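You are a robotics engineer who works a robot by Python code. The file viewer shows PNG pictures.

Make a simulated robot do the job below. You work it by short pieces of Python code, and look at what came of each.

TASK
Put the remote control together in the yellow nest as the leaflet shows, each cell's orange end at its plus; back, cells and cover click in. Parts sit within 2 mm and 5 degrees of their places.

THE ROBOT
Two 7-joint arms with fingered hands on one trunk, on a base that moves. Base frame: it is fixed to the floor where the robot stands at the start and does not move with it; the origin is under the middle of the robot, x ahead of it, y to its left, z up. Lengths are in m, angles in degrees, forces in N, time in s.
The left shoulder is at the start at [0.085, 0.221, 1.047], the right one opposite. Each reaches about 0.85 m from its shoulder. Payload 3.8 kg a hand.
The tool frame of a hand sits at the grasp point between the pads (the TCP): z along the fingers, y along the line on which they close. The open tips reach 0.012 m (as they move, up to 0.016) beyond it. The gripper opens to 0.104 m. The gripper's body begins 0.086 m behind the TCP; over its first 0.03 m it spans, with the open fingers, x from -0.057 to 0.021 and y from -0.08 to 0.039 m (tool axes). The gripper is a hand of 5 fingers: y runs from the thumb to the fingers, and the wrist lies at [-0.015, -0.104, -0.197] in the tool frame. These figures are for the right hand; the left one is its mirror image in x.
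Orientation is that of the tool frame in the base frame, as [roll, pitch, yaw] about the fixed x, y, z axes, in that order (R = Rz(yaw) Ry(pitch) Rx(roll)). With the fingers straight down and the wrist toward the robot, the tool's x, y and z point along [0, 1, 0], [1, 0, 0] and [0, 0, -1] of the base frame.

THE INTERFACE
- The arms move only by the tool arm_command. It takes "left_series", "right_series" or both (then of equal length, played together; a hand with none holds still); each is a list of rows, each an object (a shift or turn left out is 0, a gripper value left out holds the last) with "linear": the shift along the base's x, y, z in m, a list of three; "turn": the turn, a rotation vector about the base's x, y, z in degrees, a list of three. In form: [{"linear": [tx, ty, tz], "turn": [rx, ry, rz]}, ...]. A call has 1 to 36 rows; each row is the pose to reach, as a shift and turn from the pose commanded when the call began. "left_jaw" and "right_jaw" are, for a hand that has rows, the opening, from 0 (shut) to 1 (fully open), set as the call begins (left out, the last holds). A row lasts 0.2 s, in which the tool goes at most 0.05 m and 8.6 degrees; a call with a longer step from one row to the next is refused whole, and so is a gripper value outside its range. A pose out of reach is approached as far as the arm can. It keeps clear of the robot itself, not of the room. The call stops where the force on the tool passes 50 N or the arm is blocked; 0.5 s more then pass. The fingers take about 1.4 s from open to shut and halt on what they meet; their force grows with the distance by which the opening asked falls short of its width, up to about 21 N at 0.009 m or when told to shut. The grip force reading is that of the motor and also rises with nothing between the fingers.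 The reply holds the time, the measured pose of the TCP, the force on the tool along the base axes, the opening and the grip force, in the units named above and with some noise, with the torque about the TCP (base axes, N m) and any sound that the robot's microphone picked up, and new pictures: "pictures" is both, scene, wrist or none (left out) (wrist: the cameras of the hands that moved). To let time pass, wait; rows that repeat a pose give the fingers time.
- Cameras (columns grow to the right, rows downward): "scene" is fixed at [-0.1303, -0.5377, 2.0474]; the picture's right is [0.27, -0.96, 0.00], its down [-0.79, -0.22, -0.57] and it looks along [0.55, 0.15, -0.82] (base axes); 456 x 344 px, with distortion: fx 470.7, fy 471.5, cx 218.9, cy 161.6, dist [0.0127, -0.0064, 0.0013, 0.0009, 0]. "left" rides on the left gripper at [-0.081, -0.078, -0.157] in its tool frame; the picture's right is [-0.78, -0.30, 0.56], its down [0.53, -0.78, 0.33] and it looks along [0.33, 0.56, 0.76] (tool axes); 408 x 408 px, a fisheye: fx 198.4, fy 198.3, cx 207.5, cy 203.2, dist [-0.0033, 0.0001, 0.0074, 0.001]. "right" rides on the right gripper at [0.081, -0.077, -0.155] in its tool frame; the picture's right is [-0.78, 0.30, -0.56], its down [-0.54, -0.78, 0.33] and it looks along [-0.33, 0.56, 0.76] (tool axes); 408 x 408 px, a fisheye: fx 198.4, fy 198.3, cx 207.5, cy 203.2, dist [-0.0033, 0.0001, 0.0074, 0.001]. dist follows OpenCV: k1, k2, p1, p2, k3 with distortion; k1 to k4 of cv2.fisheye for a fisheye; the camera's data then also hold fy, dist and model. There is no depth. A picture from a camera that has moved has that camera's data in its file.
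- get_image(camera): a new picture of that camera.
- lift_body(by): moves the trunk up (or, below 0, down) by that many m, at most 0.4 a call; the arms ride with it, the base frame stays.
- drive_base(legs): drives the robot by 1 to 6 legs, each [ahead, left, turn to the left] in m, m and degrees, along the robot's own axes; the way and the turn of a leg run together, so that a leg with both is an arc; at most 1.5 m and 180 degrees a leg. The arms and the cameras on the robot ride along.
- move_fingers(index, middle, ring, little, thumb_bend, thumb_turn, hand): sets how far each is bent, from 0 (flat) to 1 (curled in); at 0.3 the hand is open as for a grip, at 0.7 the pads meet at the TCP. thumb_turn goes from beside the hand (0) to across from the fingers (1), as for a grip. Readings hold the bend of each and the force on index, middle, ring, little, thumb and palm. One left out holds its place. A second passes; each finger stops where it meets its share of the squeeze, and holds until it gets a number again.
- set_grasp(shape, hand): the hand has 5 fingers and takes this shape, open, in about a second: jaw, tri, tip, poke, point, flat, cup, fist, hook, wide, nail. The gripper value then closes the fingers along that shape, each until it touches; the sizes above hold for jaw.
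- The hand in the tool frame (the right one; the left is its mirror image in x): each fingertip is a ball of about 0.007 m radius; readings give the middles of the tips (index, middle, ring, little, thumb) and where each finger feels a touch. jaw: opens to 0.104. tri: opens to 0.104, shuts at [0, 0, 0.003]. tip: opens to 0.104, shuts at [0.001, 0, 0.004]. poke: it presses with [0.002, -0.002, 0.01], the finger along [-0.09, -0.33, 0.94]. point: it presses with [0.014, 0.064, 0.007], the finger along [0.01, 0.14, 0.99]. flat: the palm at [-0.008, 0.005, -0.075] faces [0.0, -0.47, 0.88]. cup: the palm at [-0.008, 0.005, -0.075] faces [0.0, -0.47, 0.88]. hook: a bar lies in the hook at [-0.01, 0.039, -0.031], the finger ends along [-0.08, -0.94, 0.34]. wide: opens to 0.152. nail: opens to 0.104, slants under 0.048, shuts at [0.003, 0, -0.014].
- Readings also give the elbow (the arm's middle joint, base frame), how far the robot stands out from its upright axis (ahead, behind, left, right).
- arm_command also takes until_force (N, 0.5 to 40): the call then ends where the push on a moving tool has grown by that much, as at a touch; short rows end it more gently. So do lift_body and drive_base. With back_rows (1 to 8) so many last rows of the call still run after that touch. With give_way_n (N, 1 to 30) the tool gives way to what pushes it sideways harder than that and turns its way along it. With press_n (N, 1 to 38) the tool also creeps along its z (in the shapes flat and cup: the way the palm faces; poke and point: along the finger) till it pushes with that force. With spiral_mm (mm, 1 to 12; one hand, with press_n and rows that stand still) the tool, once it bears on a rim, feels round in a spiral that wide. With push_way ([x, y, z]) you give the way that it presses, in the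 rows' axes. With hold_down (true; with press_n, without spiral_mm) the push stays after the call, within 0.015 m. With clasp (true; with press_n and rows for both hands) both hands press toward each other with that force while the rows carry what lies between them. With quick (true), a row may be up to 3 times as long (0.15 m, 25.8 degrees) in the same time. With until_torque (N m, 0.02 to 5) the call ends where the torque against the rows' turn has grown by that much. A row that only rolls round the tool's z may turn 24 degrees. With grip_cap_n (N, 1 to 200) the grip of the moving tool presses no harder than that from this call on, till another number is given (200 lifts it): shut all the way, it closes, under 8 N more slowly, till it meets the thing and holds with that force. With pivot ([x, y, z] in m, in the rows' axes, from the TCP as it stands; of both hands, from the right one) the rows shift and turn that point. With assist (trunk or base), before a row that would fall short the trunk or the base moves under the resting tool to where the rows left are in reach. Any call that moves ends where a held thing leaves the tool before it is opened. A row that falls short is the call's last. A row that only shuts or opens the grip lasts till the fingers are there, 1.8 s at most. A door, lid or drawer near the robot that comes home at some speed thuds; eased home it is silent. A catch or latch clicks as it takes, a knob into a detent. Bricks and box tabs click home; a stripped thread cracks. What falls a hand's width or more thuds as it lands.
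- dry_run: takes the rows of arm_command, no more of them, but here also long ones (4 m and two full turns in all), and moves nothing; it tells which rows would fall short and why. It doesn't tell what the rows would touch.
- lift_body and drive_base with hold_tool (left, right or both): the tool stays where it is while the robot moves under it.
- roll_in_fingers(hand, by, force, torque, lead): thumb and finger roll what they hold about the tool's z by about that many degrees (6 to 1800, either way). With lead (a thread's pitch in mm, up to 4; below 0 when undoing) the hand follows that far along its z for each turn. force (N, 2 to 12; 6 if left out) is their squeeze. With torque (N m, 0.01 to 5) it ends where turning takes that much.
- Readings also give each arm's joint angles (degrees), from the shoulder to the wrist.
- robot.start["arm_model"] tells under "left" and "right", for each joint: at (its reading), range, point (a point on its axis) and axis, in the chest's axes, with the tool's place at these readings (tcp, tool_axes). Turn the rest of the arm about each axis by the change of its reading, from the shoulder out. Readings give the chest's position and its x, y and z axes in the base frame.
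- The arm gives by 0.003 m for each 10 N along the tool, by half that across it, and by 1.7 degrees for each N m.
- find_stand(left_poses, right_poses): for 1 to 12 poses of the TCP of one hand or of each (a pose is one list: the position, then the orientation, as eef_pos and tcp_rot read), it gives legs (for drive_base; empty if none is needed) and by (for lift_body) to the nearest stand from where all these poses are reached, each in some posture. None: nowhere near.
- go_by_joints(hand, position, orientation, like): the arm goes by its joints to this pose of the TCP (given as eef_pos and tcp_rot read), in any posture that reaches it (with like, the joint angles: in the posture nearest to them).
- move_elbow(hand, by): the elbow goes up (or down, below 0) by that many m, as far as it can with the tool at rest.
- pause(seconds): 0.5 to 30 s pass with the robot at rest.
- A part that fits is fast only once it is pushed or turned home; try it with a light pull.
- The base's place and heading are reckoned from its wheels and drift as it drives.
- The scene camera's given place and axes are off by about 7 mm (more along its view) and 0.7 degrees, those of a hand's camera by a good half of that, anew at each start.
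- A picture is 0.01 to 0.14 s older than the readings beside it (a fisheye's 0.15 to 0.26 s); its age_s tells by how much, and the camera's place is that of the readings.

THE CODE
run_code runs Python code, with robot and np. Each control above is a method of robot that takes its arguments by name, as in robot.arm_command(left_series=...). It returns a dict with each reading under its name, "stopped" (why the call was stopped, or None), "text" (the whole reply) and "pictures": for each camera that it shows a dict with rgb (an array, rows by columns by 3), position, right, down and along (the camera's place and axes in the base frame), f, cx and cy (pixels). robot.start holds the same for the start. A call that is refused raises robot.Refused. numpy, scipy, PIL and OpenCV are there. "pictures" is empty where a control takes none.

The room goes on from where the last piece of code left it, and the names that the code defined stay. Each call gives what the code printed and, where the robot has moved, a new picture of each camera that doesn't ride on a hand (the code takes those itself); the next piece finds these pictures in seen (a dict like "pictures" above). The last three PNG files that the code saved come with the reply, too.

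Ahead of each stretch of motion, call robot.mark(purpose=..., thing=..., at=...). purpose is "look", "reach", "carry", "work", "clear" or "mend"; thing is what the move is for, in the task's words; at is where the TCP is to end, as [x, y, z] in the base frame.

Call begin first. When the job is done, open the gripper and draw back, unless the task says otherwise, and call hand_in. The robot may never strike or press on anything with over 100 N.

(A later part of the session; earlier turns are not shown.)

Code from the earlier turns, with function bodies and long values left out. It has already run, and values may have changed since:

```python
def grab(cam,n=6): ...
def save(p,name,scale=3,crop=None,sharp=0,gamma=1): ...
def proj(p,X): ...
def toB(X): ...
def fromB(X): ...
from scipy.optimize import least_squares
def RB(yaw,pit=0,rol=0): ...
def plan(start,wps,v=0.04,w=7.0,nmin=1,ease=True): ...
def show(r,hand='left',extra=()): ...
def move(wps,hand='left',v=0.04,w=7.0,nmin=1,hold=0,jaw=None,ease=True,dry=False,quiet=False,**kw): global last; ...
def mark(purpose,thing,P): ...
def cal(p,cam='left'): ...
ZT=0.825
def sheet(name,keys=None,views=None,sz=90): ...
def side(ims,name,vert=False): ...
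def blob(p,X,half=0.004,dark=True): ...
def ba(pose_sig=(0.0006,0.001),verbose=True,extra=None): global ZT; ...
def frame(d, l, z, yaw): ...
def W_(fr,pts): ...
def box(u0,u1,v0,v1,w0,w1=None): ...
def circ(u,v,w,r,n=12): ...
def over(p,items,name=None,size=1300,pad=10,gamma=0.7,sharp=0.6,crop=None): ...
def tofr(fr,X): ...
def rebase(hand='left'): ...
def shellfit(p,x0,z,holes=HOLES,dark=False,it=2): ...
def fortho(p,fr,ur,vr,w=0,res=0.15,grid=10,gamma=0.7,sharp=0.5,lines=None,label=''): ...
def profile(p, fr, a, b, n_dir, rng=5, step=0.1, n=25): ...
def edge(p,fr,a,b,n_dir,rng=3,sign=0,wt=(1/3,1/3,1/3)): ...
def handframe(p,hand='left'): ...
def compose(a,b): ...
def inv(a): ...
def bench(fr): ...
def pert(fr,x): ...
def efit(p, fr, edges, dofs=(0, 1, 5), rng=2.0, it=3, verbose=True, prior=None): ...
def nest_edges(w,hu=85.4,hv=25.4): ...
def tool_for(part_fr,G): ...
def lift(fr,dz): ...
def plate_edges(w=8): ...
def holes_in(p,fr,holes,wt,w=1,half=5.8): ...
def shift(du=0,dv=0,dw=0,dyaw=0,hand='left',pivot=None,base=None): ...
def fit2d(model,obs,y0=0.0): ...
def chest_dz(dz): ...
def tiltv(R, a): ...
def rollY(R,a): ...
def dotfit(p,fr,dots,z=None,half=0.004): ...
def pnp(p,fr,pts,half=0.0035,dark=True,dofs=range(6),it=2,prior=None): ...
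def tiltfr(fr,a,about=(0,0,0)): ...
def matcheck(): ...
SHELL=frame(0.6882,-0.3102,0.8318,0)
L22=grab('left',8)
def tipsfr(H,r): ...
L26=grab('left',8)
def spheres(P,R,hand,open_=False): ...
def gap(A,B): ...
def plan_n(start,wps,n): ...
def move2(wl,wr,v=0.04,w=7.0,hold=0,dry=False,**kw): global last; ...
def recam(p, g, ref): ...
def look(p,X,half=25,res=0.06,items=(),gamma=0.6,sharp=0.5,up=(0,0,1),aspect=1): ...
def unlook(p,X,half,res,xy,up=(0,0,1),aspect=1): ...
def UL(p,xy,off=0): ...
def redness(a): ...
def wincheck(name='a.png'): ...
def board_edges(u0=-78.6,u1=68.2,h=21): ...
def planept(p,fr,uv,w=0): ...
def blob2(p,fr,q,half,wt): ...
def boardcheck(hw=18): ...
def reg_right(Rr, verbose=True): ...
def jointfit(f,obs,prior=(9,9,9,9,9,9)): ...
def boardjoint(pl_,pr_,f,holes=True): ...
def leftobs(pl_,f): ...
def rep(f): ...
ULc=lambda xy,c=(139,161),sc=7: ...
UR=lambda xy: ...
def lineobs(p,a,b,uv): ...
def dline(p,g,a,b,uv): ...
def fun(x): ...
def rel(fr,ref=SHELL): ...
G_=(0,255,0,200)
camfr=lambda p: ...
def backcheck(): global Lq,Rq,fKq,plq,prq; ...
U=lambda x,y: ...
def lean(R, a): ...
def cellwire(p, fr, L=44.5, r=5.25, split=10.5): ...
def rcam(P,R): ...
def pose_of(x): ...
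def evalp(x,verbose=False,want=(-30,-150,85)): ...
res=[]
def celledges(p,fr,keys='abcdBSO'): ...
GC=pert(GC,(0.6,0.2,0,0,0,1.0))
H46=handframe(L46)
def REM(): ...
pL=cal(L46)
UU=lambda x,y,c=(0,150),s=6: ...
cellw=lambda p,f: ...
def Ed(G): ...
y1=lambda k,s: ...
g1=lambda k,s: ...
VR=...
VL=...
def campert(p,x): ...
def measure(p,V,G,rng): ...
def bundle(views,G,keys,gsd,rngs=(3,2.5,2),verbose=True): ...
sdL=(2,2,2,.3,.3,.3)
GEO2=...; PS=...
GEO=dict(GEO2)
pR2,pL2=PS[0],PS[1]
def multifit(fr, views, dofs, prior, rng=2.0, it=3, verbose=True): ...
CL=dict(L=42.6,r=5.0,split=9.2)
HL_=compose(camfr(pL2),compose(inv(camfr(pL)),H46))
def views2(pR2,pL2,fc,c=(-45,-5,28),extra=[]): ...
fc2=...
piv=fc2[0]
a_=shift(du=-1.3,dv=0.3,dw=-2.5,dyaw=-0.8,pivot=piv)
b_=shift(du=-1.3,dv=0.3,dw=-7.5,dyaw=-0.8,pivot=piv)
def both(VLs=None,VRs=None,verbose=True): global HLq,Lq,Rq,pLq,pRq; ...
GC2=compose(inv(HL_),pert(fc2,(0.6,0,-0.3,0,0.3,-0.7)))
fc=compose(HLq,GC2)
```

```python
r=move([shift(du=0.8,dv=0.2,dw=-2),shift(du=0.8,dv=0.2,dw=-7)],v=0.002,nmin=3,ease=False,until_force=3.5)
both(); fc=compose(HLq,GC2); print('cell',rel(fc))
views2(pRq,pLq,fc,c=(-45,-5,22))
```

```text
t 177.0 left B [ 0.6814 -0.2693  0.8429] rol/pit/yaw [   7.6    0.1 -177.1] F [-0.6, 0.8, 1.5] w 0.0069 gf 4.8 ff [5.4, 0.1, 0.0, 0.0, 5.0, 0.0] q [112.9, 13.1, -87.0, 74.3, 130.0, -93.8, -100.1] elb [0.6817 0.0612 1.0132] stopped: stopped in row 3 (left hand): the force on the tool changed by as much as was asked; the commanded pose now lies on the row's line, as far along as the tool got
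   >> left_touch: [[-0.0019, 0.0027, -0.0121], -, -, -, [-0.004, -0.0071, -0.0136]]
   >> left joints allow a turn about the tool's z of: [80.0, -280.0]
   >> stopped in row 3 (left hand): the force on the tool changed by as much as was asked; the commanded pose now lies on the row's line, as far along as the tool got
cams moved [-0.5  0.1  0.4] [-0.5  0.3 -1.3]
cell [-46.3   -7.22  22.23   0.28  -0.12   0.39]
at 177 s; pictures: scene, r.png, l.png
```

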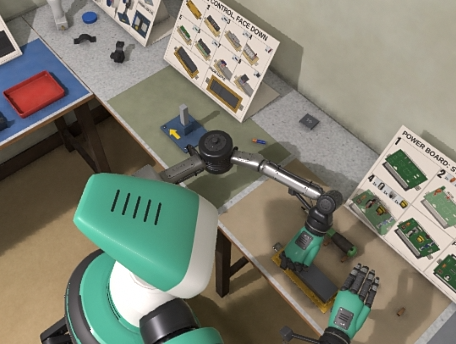

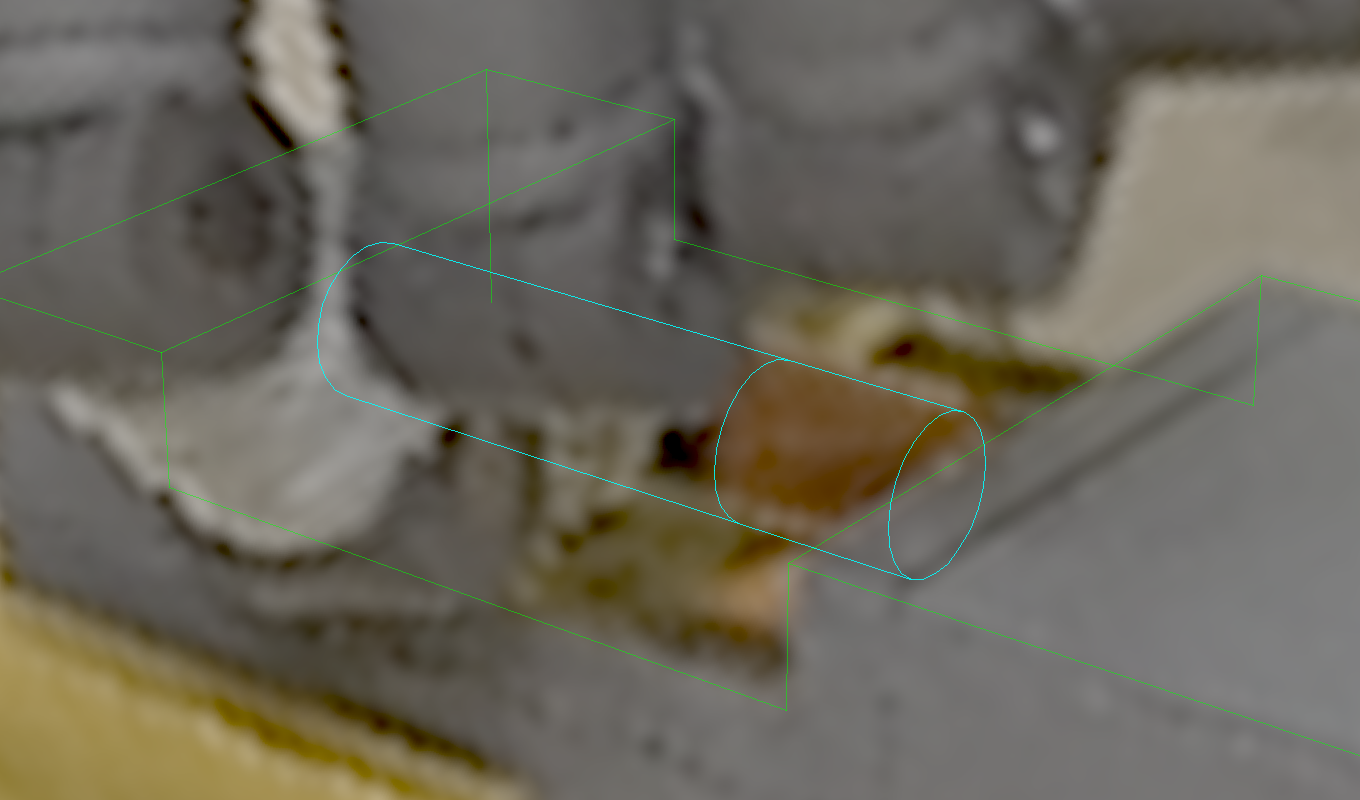

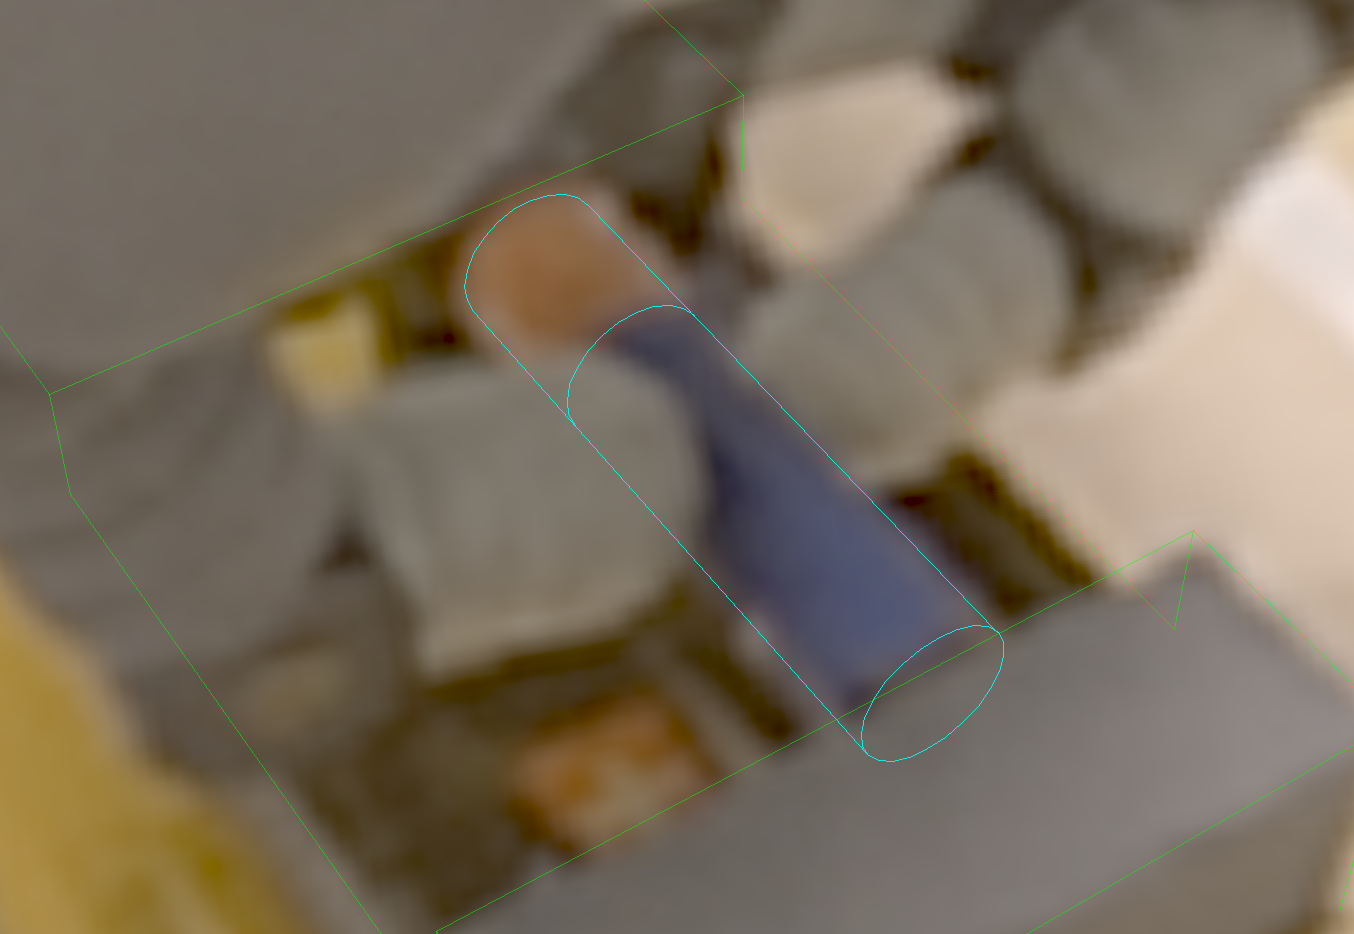

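```python
rebase()
mark('clear','cell',shift(dw=13)[0])
r=robot.arm_command(left_series=[{}],left_jaw=0.16); show(r)
r=move([shift(dw=14)],v=0.007,nmin=2,ease=False)
both()
f0=pert(SHELL,(-45.5,-7,22,0,0,0))
fc=multifit(f0,[(pLq,lambda p,f:celledges(p,f,'abcdSO')),(pRq,lambda p,f:celledges(p,f,'cdS'))],(0,1,2,4,5),(1,3,3,3,2),rng=2.5); print(rel(fc))
views2(pRq,pLq,fc,c=(-45,-5,22))
print('tips',[tofr(SHELL,HLq[0]+HLq[1]@np.array(r['left_fingertips'][i])).round(1) for i in (0,4)])
```

```text
t 178.3 left B [ 0.682  -0.2693  0.8425] rol/pit/yaw [   7.6    0.2 -177.1] F [0.5, 0.5, -0.6] w 0.0171 gf 0.0 ff [0.0, 0.0, 0.0, 0.0, 0.1, 0.1] q [112.9, 13.1, -87.0, 74.2, 130.1, -93.9, -100.2] elb [0.6817 0.0612 1.0132] stopped: None
   >> left joints allow a turn about the tool's z of: [80.0, -280.0]
t 179.4 left B [ 0.6817 -0.2706  0.8561] rol/pit/yaw [   7.6    0.1 -177.1] F [-0.5, -0.2, -0.5] w 0.016 gf 0.0 ff [0.1, 0.0, 0.0, 0.0, 0.0, 0.0] q [113.8, 12.8, -86.0, 73.7, 130.6, -95.1, -99.4] elb [0.6822 0.0561 1.0179] stopped: None
   >> left joints allow a turn about the tool's z of: [80.0, -280.0]
cams moved [-0.2  0.3  0.2] [-0.3  1.7 -1.9]
res px [-0.41, -0.42, -0.15, -2.55, -0.13, -0.26, -0.12, 0.13, 0.78] str [-5.0, -5.6, -9.8, -2.2, 4.6, -9.4, -6.8, -7.0, 7.0] sd [0.51 0.44 0.76 2.93 1.41]
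[-46.44  -8.27  22.26  -0.    -4.9    0.51]
tips [array([-44.4, -24.5,  35.3]), array([-46.6,   8.4,  37.5])]
at 179 s; pictures: scene, r.png, l.png
```

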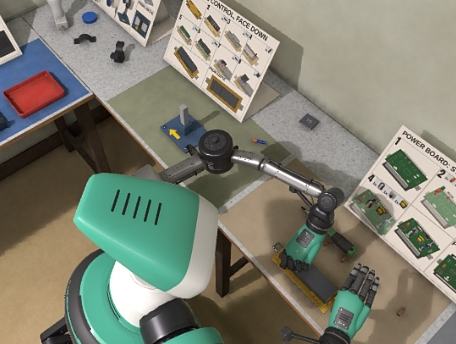

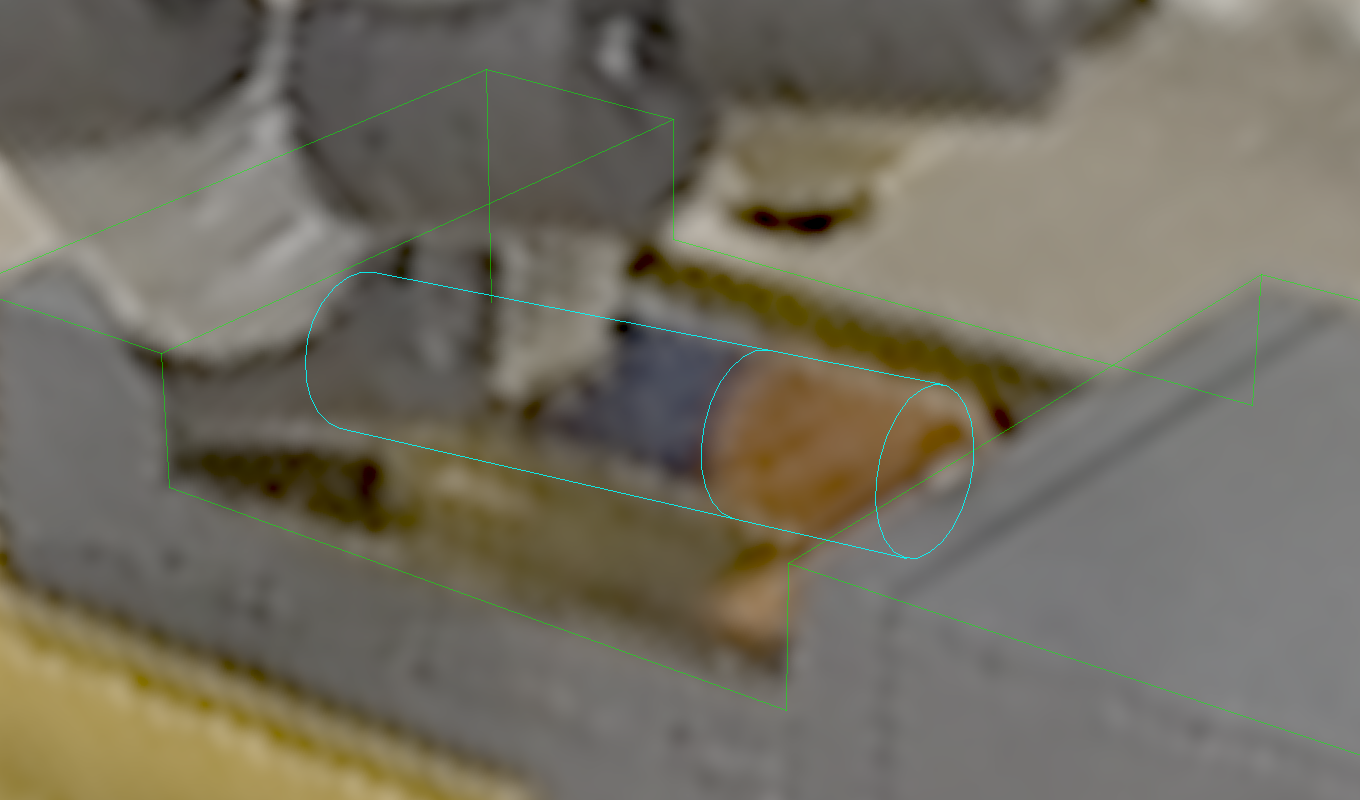

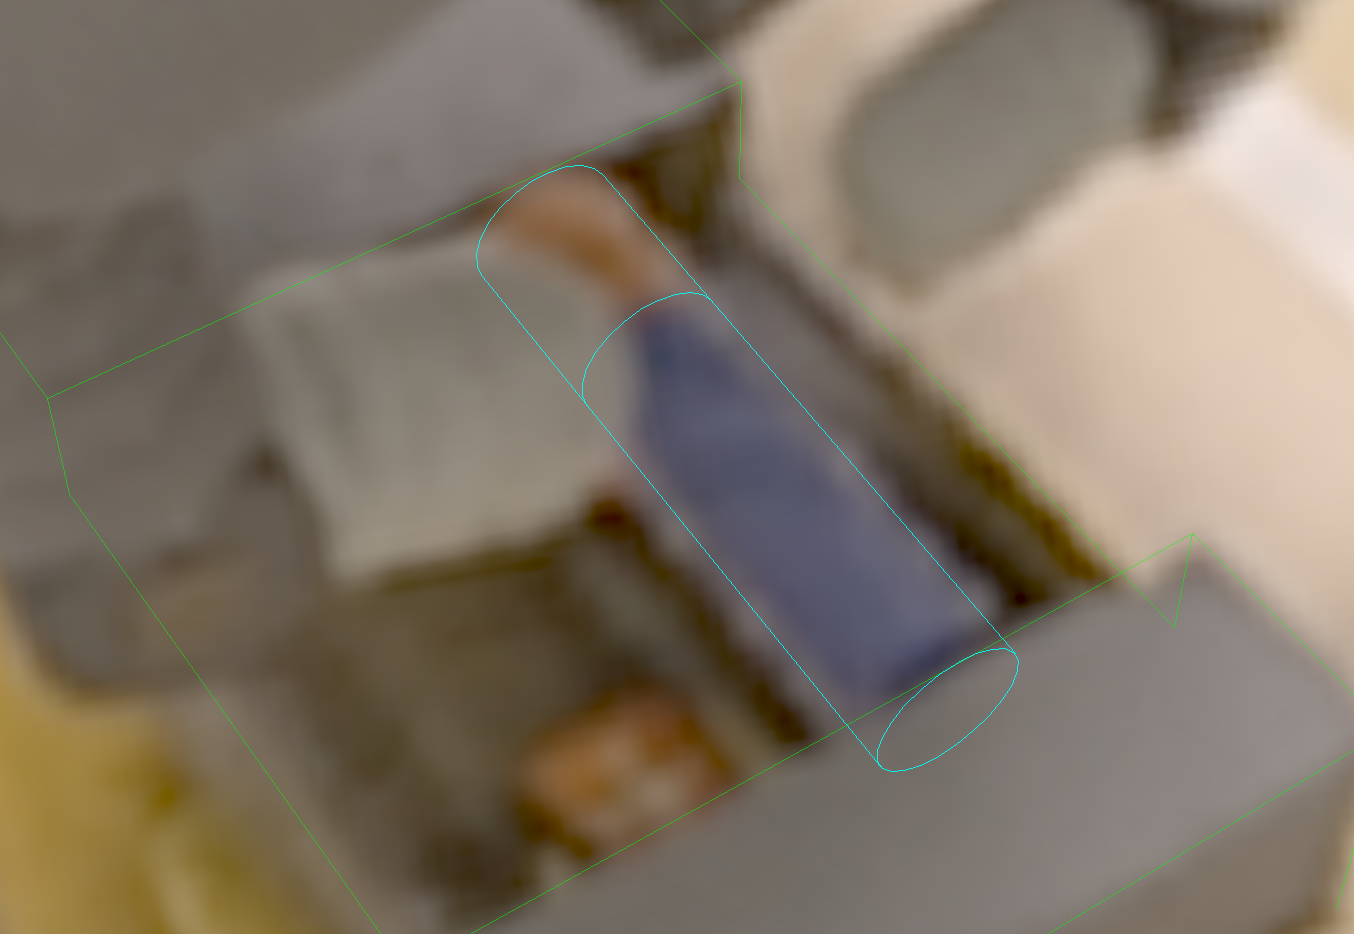

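```python
mark('work','cell',shift(dv=1,dw=-5)[0])
r=move([shift(dv=1.0,dw=2.5)],v=0.003,nmin=2,ease=False,hold=1,jaw=0.0,grip_cap_n=12)
r=robot.arm_command(left_series=[{}]*6,press_n=9); show(r); rebase()
both()
fc=multifit(f0,[(pLq,lambda p,f:celledges(p,f,'abcO')),(pRq,lambda p,f:celledges(p,f,'cdS'))],(0,1,2,4,5),(1,1,3,1,1),rng=2.5); print(rel(fc))
views2(pRq,pLq,fc,c=(-45,-5,22))
print('tips',[tofr(SHELL,HLq[0]+HLq[1]@np.array(r['left_fingertips'][i])).round(1) for i in (0,4)])
```

```text
t 180.5 left B [ 0.6838 -0.2691  0.8578] rol/pit/yaw [   7.6    0.1 -177.1] F [0.7, -0.3, 0.5] w 0.0001 gf 2.5 ff [0.0, 0.0, 0.0, 0.0, 0.0, 0.0] q [113.9, 12.8, -85.8, 73.4, 130.7, -95.4, -99.4] elb [0.6819 0.0551 1.0185] stopped: None
   >> left joints allow a turn about the tool's z of: [80.0, -280.0]
t 182.1 left B [ 0.6829 -0.2706  0.8488] rol/pit/yaw [   7.7    0.1 -177.1] F [-0.4, 2.7, 7.1] w 0.0001 gf 11.6 ff [0.0, 0.1, 0.1, 0.0, 0.0, 0.1] q [112.9, 12.5, -85.9, 73.2, 129.8, -94.9, -99.8] elb [0.6779 0.0541 1.013 ] stopped: None
   >> left joints allow a turn about the tool's z of: [80.0, -280.0]
cams moved [-0.7  0.9  0.6] [-1.4  1.9 -1.1]
res px [-0.27, -1.76, -2.45, 0.38, -0.27, -1.78, -1.13] str [-3.7, -3.8, -0.1, -1.7, -7.4, -12.7, 4.1] sd [0.69 0.54 0.68 1.01 2.1 ]
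[-45.98  -4.45  22.77  -0.     0.15   1.37]
tips [array([-46.2,  -9.5,  30.4]), array([-44.1,  -0.7,  33.2])]
at 182 s; pictures: scene, r.png, l.png
```

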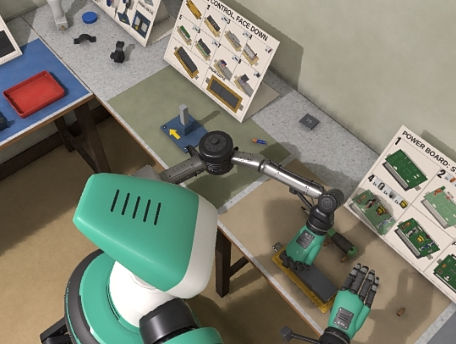

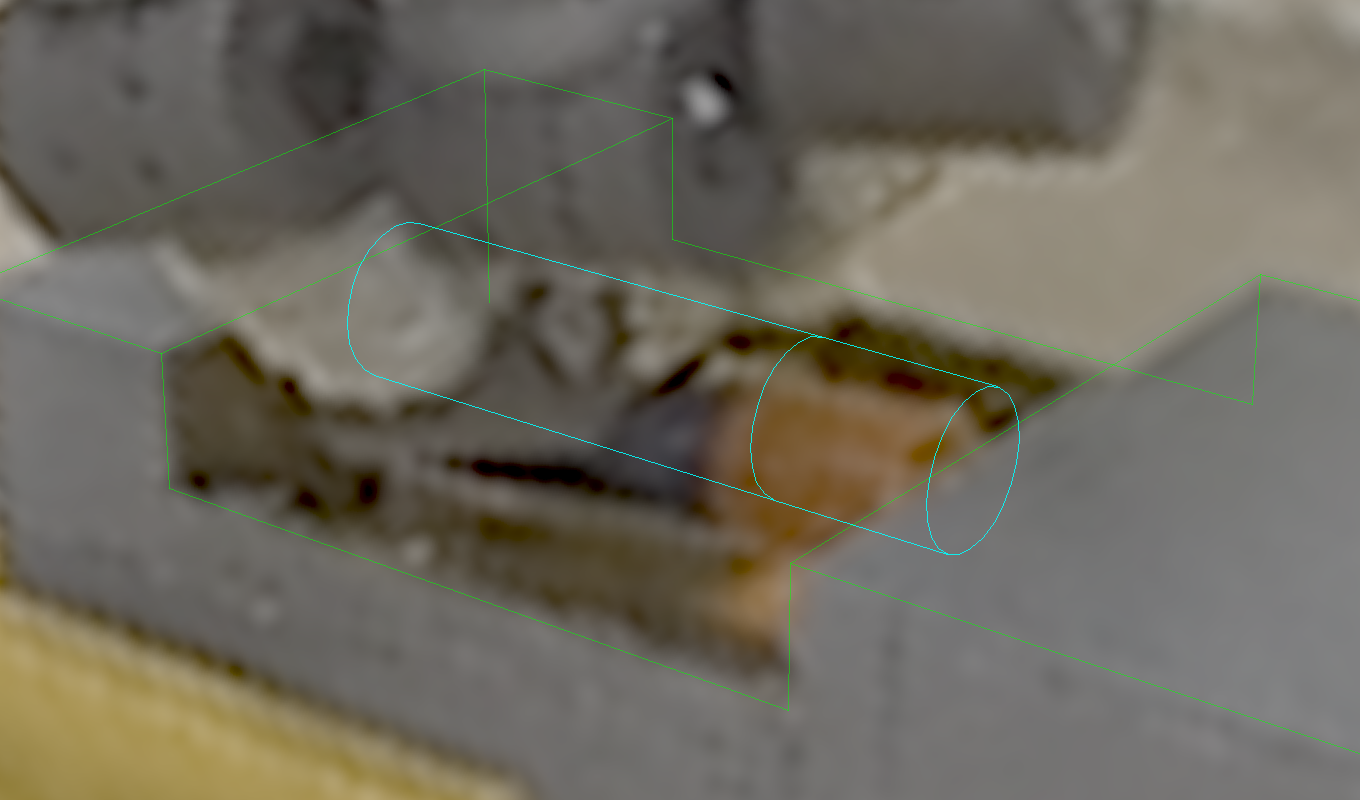

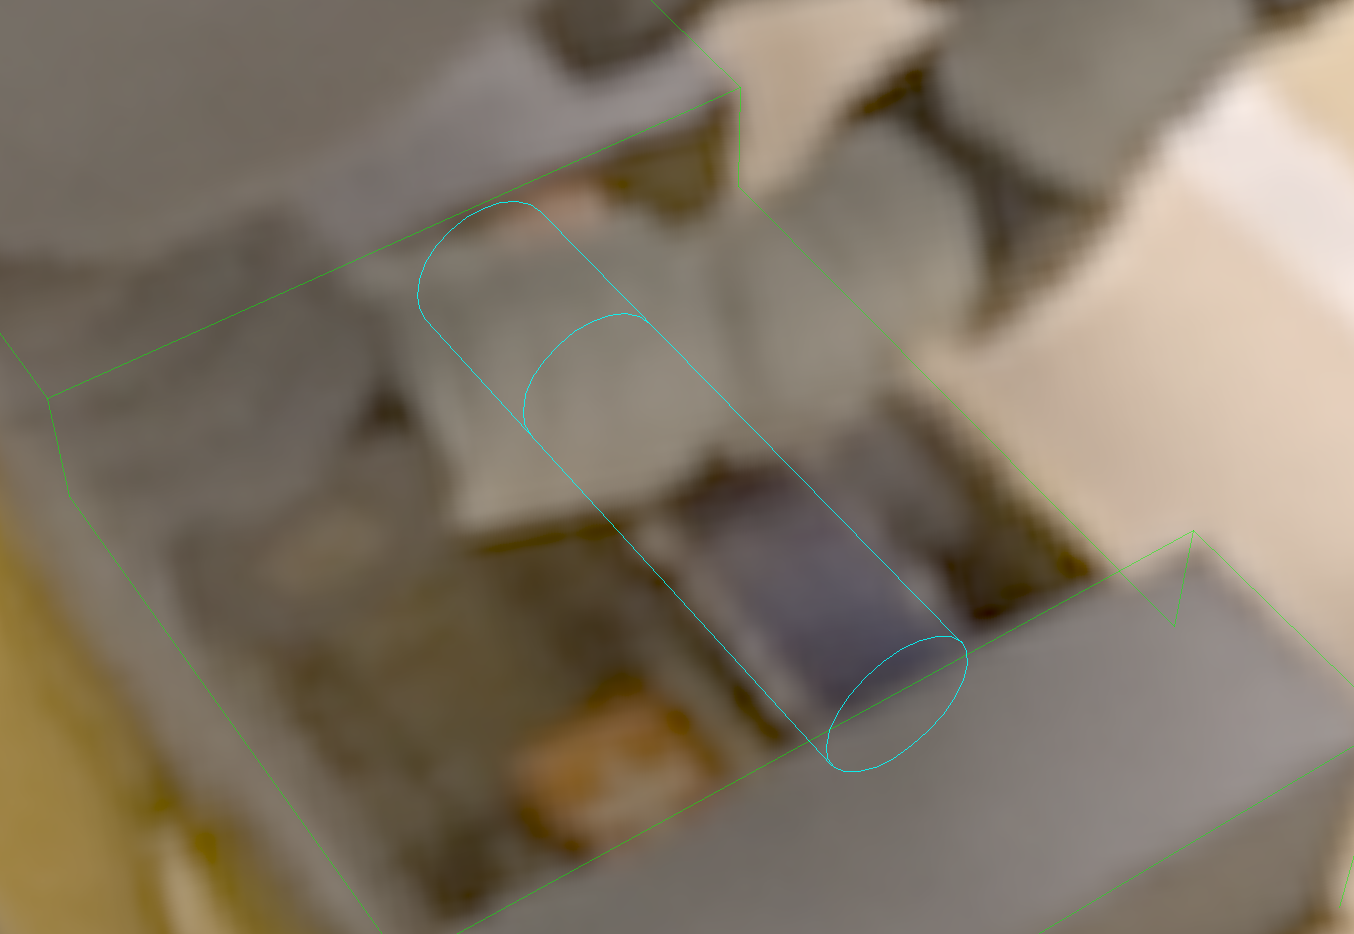

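```python
r=robot.arm_command(left_series=[{}]*6,press_n=14); show(r); rebase()
both()
fc=pert(SHELL,(-45.5,-7,19.5,0,0,0))
views2(pRq,pLq,fc,c=(-45,-5,22))
print('tips',[tofr(SHELL,HLq[0]+HLq[1]@np.array(r['left_fingertips'][i])).round(1) for i in (0,4)])
```

```text
t 183.5 left B [ 0.6808 -0.2715  0.8459] rol/pit/yaw [   7.7    0.1 -177.1] F [0.3, 1.1, 13.0] w 0.0001 gf 12.0 ff [0.0, 0.0, 0.0, 0.0, 0.0, 0.0] q [112.6, 12.4, -85.9, 73.0, 129.5, -94.8, -99.9] elb [0.6848 0.055  1.0124] stopped: None
   >> left joints allow a turn about the tool's z of: [80.0, -280.0]
   >> heard: snap
cams moved [-0.9  1.   1. ] [-1.3  1.  -0.9]
tips [array([-46.3,  -9.7,  29.3]), array([-43.3,  -0.6,  31.1])]
at 184 s; pictures: scene, r.png, l.png
```

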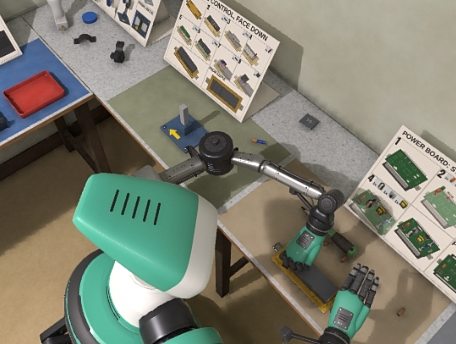

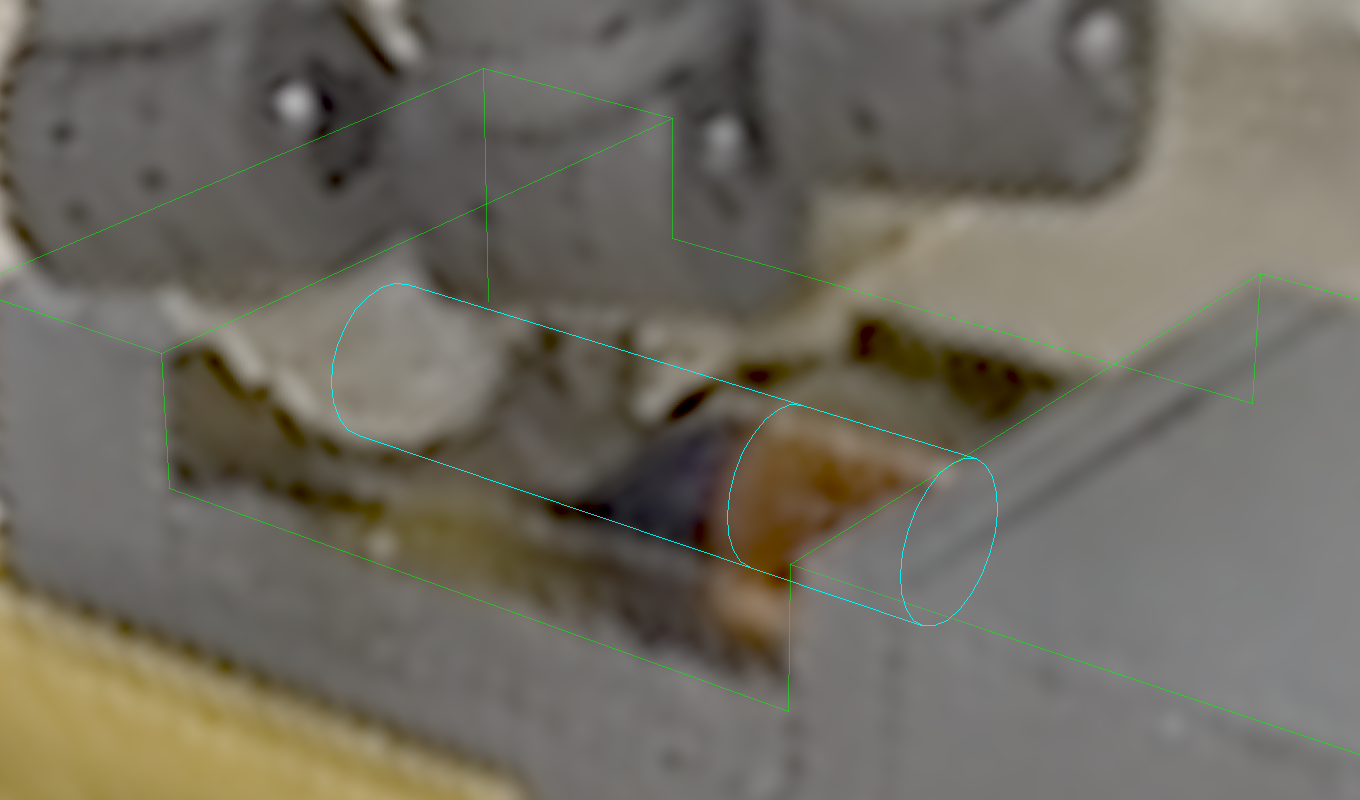

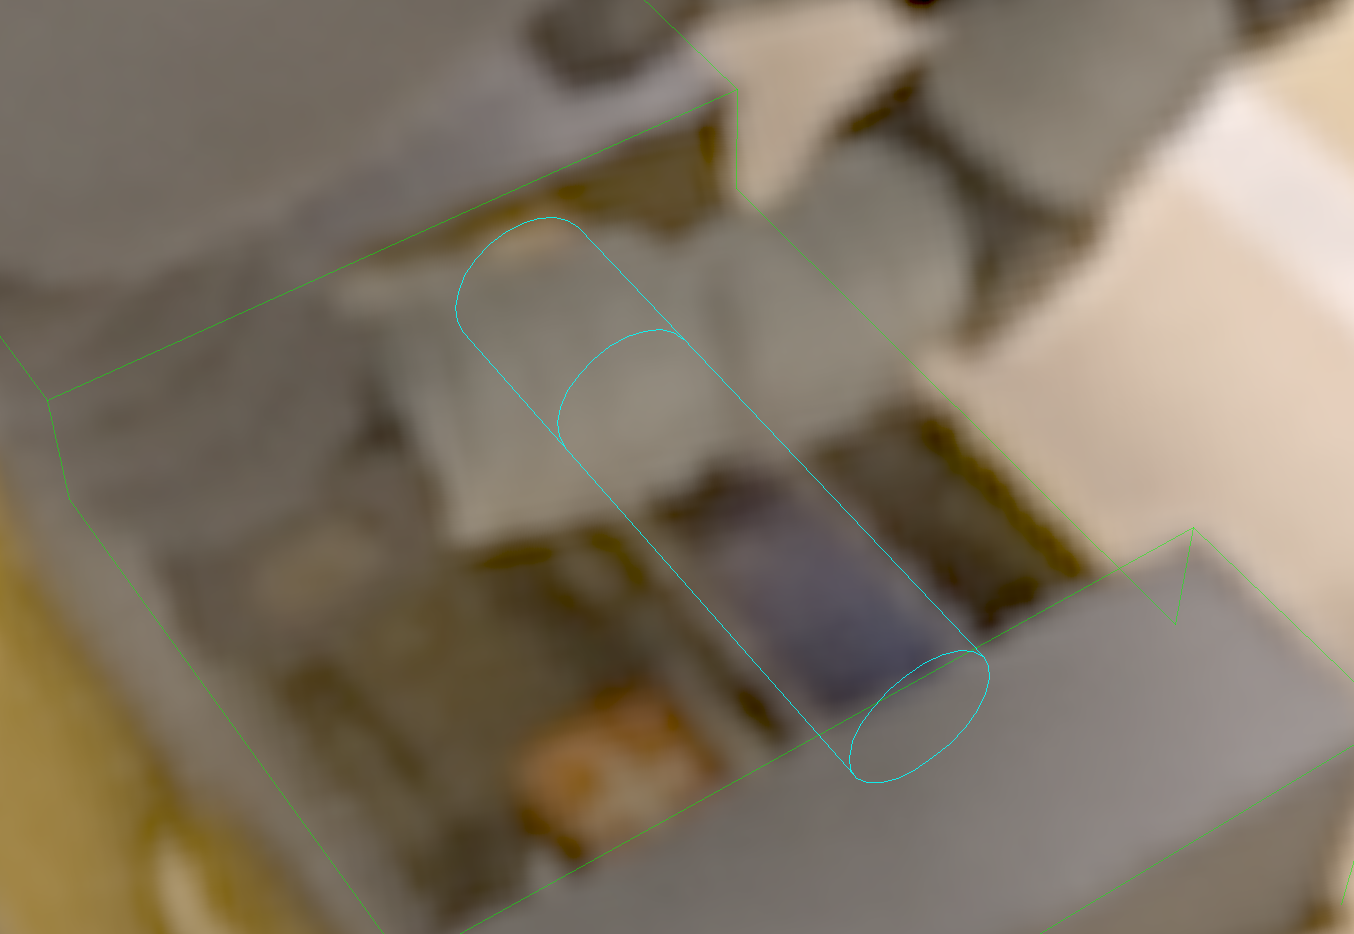

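```python
Sp=grab('scene',6)
F1=frame(0.903,0.11,ZT+0.0052,0)
side([fortho(cal(L22),F1,(-40,40),(-40,40),res=0.15),fortho(cal(L26),F1,(-40,40),(-40,40),res=0.15),fortho(cal(Sp,'scene'),F1,(-40,40),(-40,40),res=0.15)],'a.png')
C1=frame(0.903,0.11,ZT+0.0052,125+90)
Rc1=RB(35); Ph=C1[0]+np.array([0,0,0.018])
rebase()
wps=[shift(dw=45),(fromB((0.76,-0.15,0.92)),RB(-110)),(fromB((0.86,0.02,0.91)),RB(-20)),(Ph+[0,0,0.025],RB(25)),(Ph,Rc1)]
move(wps,dry=True,v=0.04,w=8.2)
```

```text
29 left hand would fall short: row 25, 26, 27, 28, 29 (row 25: joint 3, 5, 6 at its end (1 is at the shoulder); short by 0.012 m and 188.0 degrees; another posture of the arm reaches the last pose; with assist the robot looks for a place from which the rows are in reach)
left fingertips at the last pose, as now bent (base frame): [[0.804, -0.435, 0.852], [0.8, -0.422, 0.896], [0.798, -0.404, 0.902], [0.796, -0.393, 0.908], [0.795, -0.432, 0.853]]
at 184 s; pictures: scene, a.png
```

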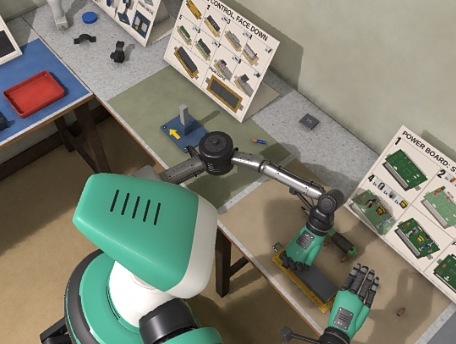

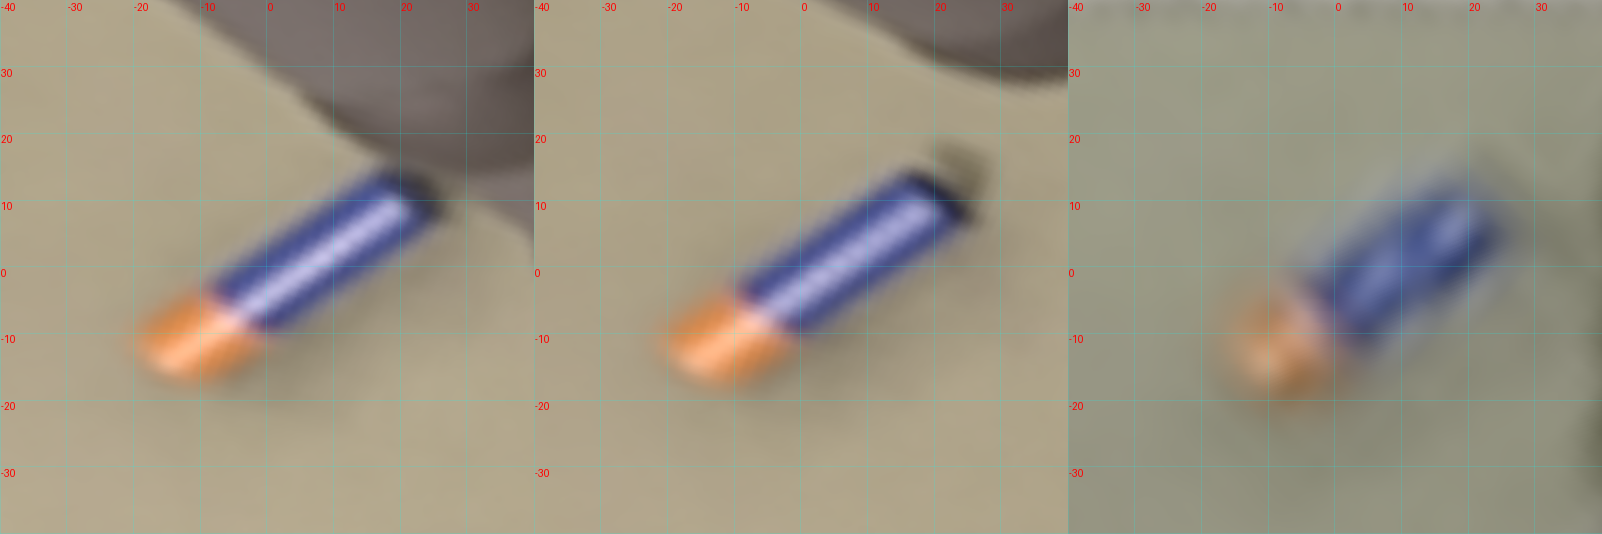

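```python
_plan0=plan if '_plan0' not in globals() else _plan0
def plan(*a,**k):
    rows=_plan0(*a,**k); prev=np.zeros(3)
    for rw in rows:
        t=np.array(rw['turn']); n=np.linalg.norm(t)
        if n>1e-6:
            alt=t*(1-360/n)
            if np.linalg.norm(alt-prev)<np.linalg.norm(t-prev): t=alt
        rw['turn']=[float(x) for x in t]; prev=t
    return rows
C1=frame(0.901,0.1075,ZT+0.0052,124.4+90); print(toB(W_(C1,(20,0,0))))
Rc1=RB(34.4); Ph=C1[0]+np.array([0,0,0.012])-Rc1@np.array([-0.0025,0,0])
wps=[shift(dw=45),(fromB((0.76,-0.15,0.92)),RB(-110)),(fromB((0.86,0.02,0.90)),RB(-20)),(Ph+[0,0,0.025],RB(25)),(Ph,Rc1)]
move(wps,dry=True,v=0.04,w=8.2)
```

```text
[0.8897 0.124  0.827 ]
29 every row is in reach
left fingertips at the last pose, as now bent (base frame): [[0.801, -0.433, 0.846], [0.797, -0.42, 0.89], [0.795, -0.402, 0.896], [0.794, -0.391, 0.902], [0.792, -0.43, 0.847]]
at 184 s; pictures: scene
```

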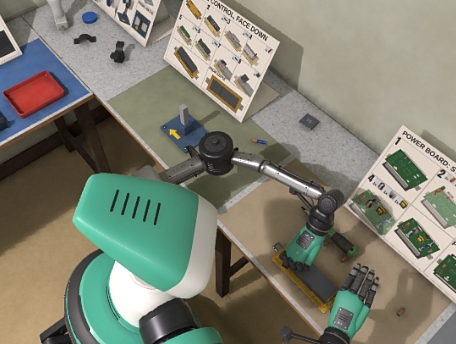

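```python
PRn,RRn=pose_of(res[0][1])
for ln in (0,4,8):
    print(ln,[round(gap(spheres(PRn,RRn,'right',True),spheres(W_(SHELL,(-46,7,h)),lean(RB(y,-12),ln),'left')),3) for h in (10,30,50) for y in (-7,7)])
LEAN1=5
Rc1=lean(RB(34.4),LEAN1); Ph=C1[0]+np.array([0,0,0.016])-Rc1@np.array([-0.0025,0,-0.0145])*np.array([1,1,0])
wps=[shift(dw=45),(fromB((0.76,-0.15,0.92)),RB(-110)),(fromB((0.86,0.02,0.90)),RB(-20)),(Ph+[0,0,0.025],lean(RB(25),LEAN1)),(Ph,Rc1)]
mark('clear','cell',wps[0][0])
r=move([shift(dw=12)],v=0.012,ease=False,quiet=True)
mark('reach','cell',Ph)
r=move(wps,v=0.04,w=8.2,jaw=0.2)
L47=grab('left',8); H47=handframe(L47); print(toB(H47[0]),r['left_fingertips'])
p=cal(L47); f=multifit(C1,[(p,lambda p,f:celledges(p,f,'abcdBSO'))],(0,1,5),(5,5,5),rng=3); print(rel(f,C1)); C1n=f
print('tips rel cell',[tofr(C1n,H47[0]+H47[1]@np.array(r['left_fingertips'][i])).round(1) for i in (0,4)])
over(p,[(C1n,cellwire(p,C1n,**CL),G_)]+tipsfr(H47,r),'b.png',size=900,pad=25)
R47=grab('right',10); q=dict(pR2); q['rgb']=R47['rgb']; (pR47,),_=bundle([(q,VR,(1,1,1,.2,.2,.2))],GEO,[],[],rngs=(2.5,2),verbose=False)
look(pR47,W_(SHELL,(-45,-5,22)),half=24,res=0.06,aspect=1.7,gamma=0.55,items=[(SHELL,REM(),(0,255,0,130)),cellw(pR47,pert(SHELL,(-45.8,-7,19.2,0,0,0)))]).save('r.png')
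save(L47,'l.png',3,gamma=0.7,sharp=0.5)
```

```text
0 [np.float64(0.045), np.float64(0.032), np.float64(0.051), np.float64(0.04), np.float64(0.061), np.float64(0.05)]
4 [np.float64(0.033), np.float64(0.02), np.float64(0.04), np.float64(0.027), np.float64(0.049), np.float64(0.038)]
8 [np.float64(0.023), np.float64(0.007), np.float64(0.029), np.float64(0.014), np.float64(0.038), np.float64(0.025)]
t 190.8 left B [0.8985 0.1095 0.8365] rol/pit/yaw [ 4.9  0.1 34.1] F [0.7, -0.1, 0.0] w 0.0202 gf 0.0 ff [0.0, 0.0, 0.1, 0.0, 0.0, 0.1] q [130.3, 63.3, -109.1, 104.4, 61.8, -91.2, 87.6] elb [0.5993 0.2973 1.0442] stopped: None
   >> left joints allow a turn about the tool's z of: [170.0, -100.0]
[0.8982 0.1091 0.8373] [[-0.0027, 0.0186, -0.0122], [0.009, -0.0036, -0.0476], [0.0255, -0.0074, -0.055], [0.0359, -0.0079, -0.0615], [-0.0023, -0.0185, -0.0144]]
res px [-0.0, 0.0, -3.0, -0.68, -1.46, -0.24, -0.2] str [-17.6, -16.6, -3.6, -24.3, -11.0, 11.6, -2.2] sd [0.38 0.66 2.41]
[ -2.23  -1.19   0.     0.     0.   -12.73]
tips rel cell [array([  4.8, -15.3,  22.2]), array([-3. , 21. , 24.4])]
at 191 s; pictures: scene, b.png, r.png, l.png
```

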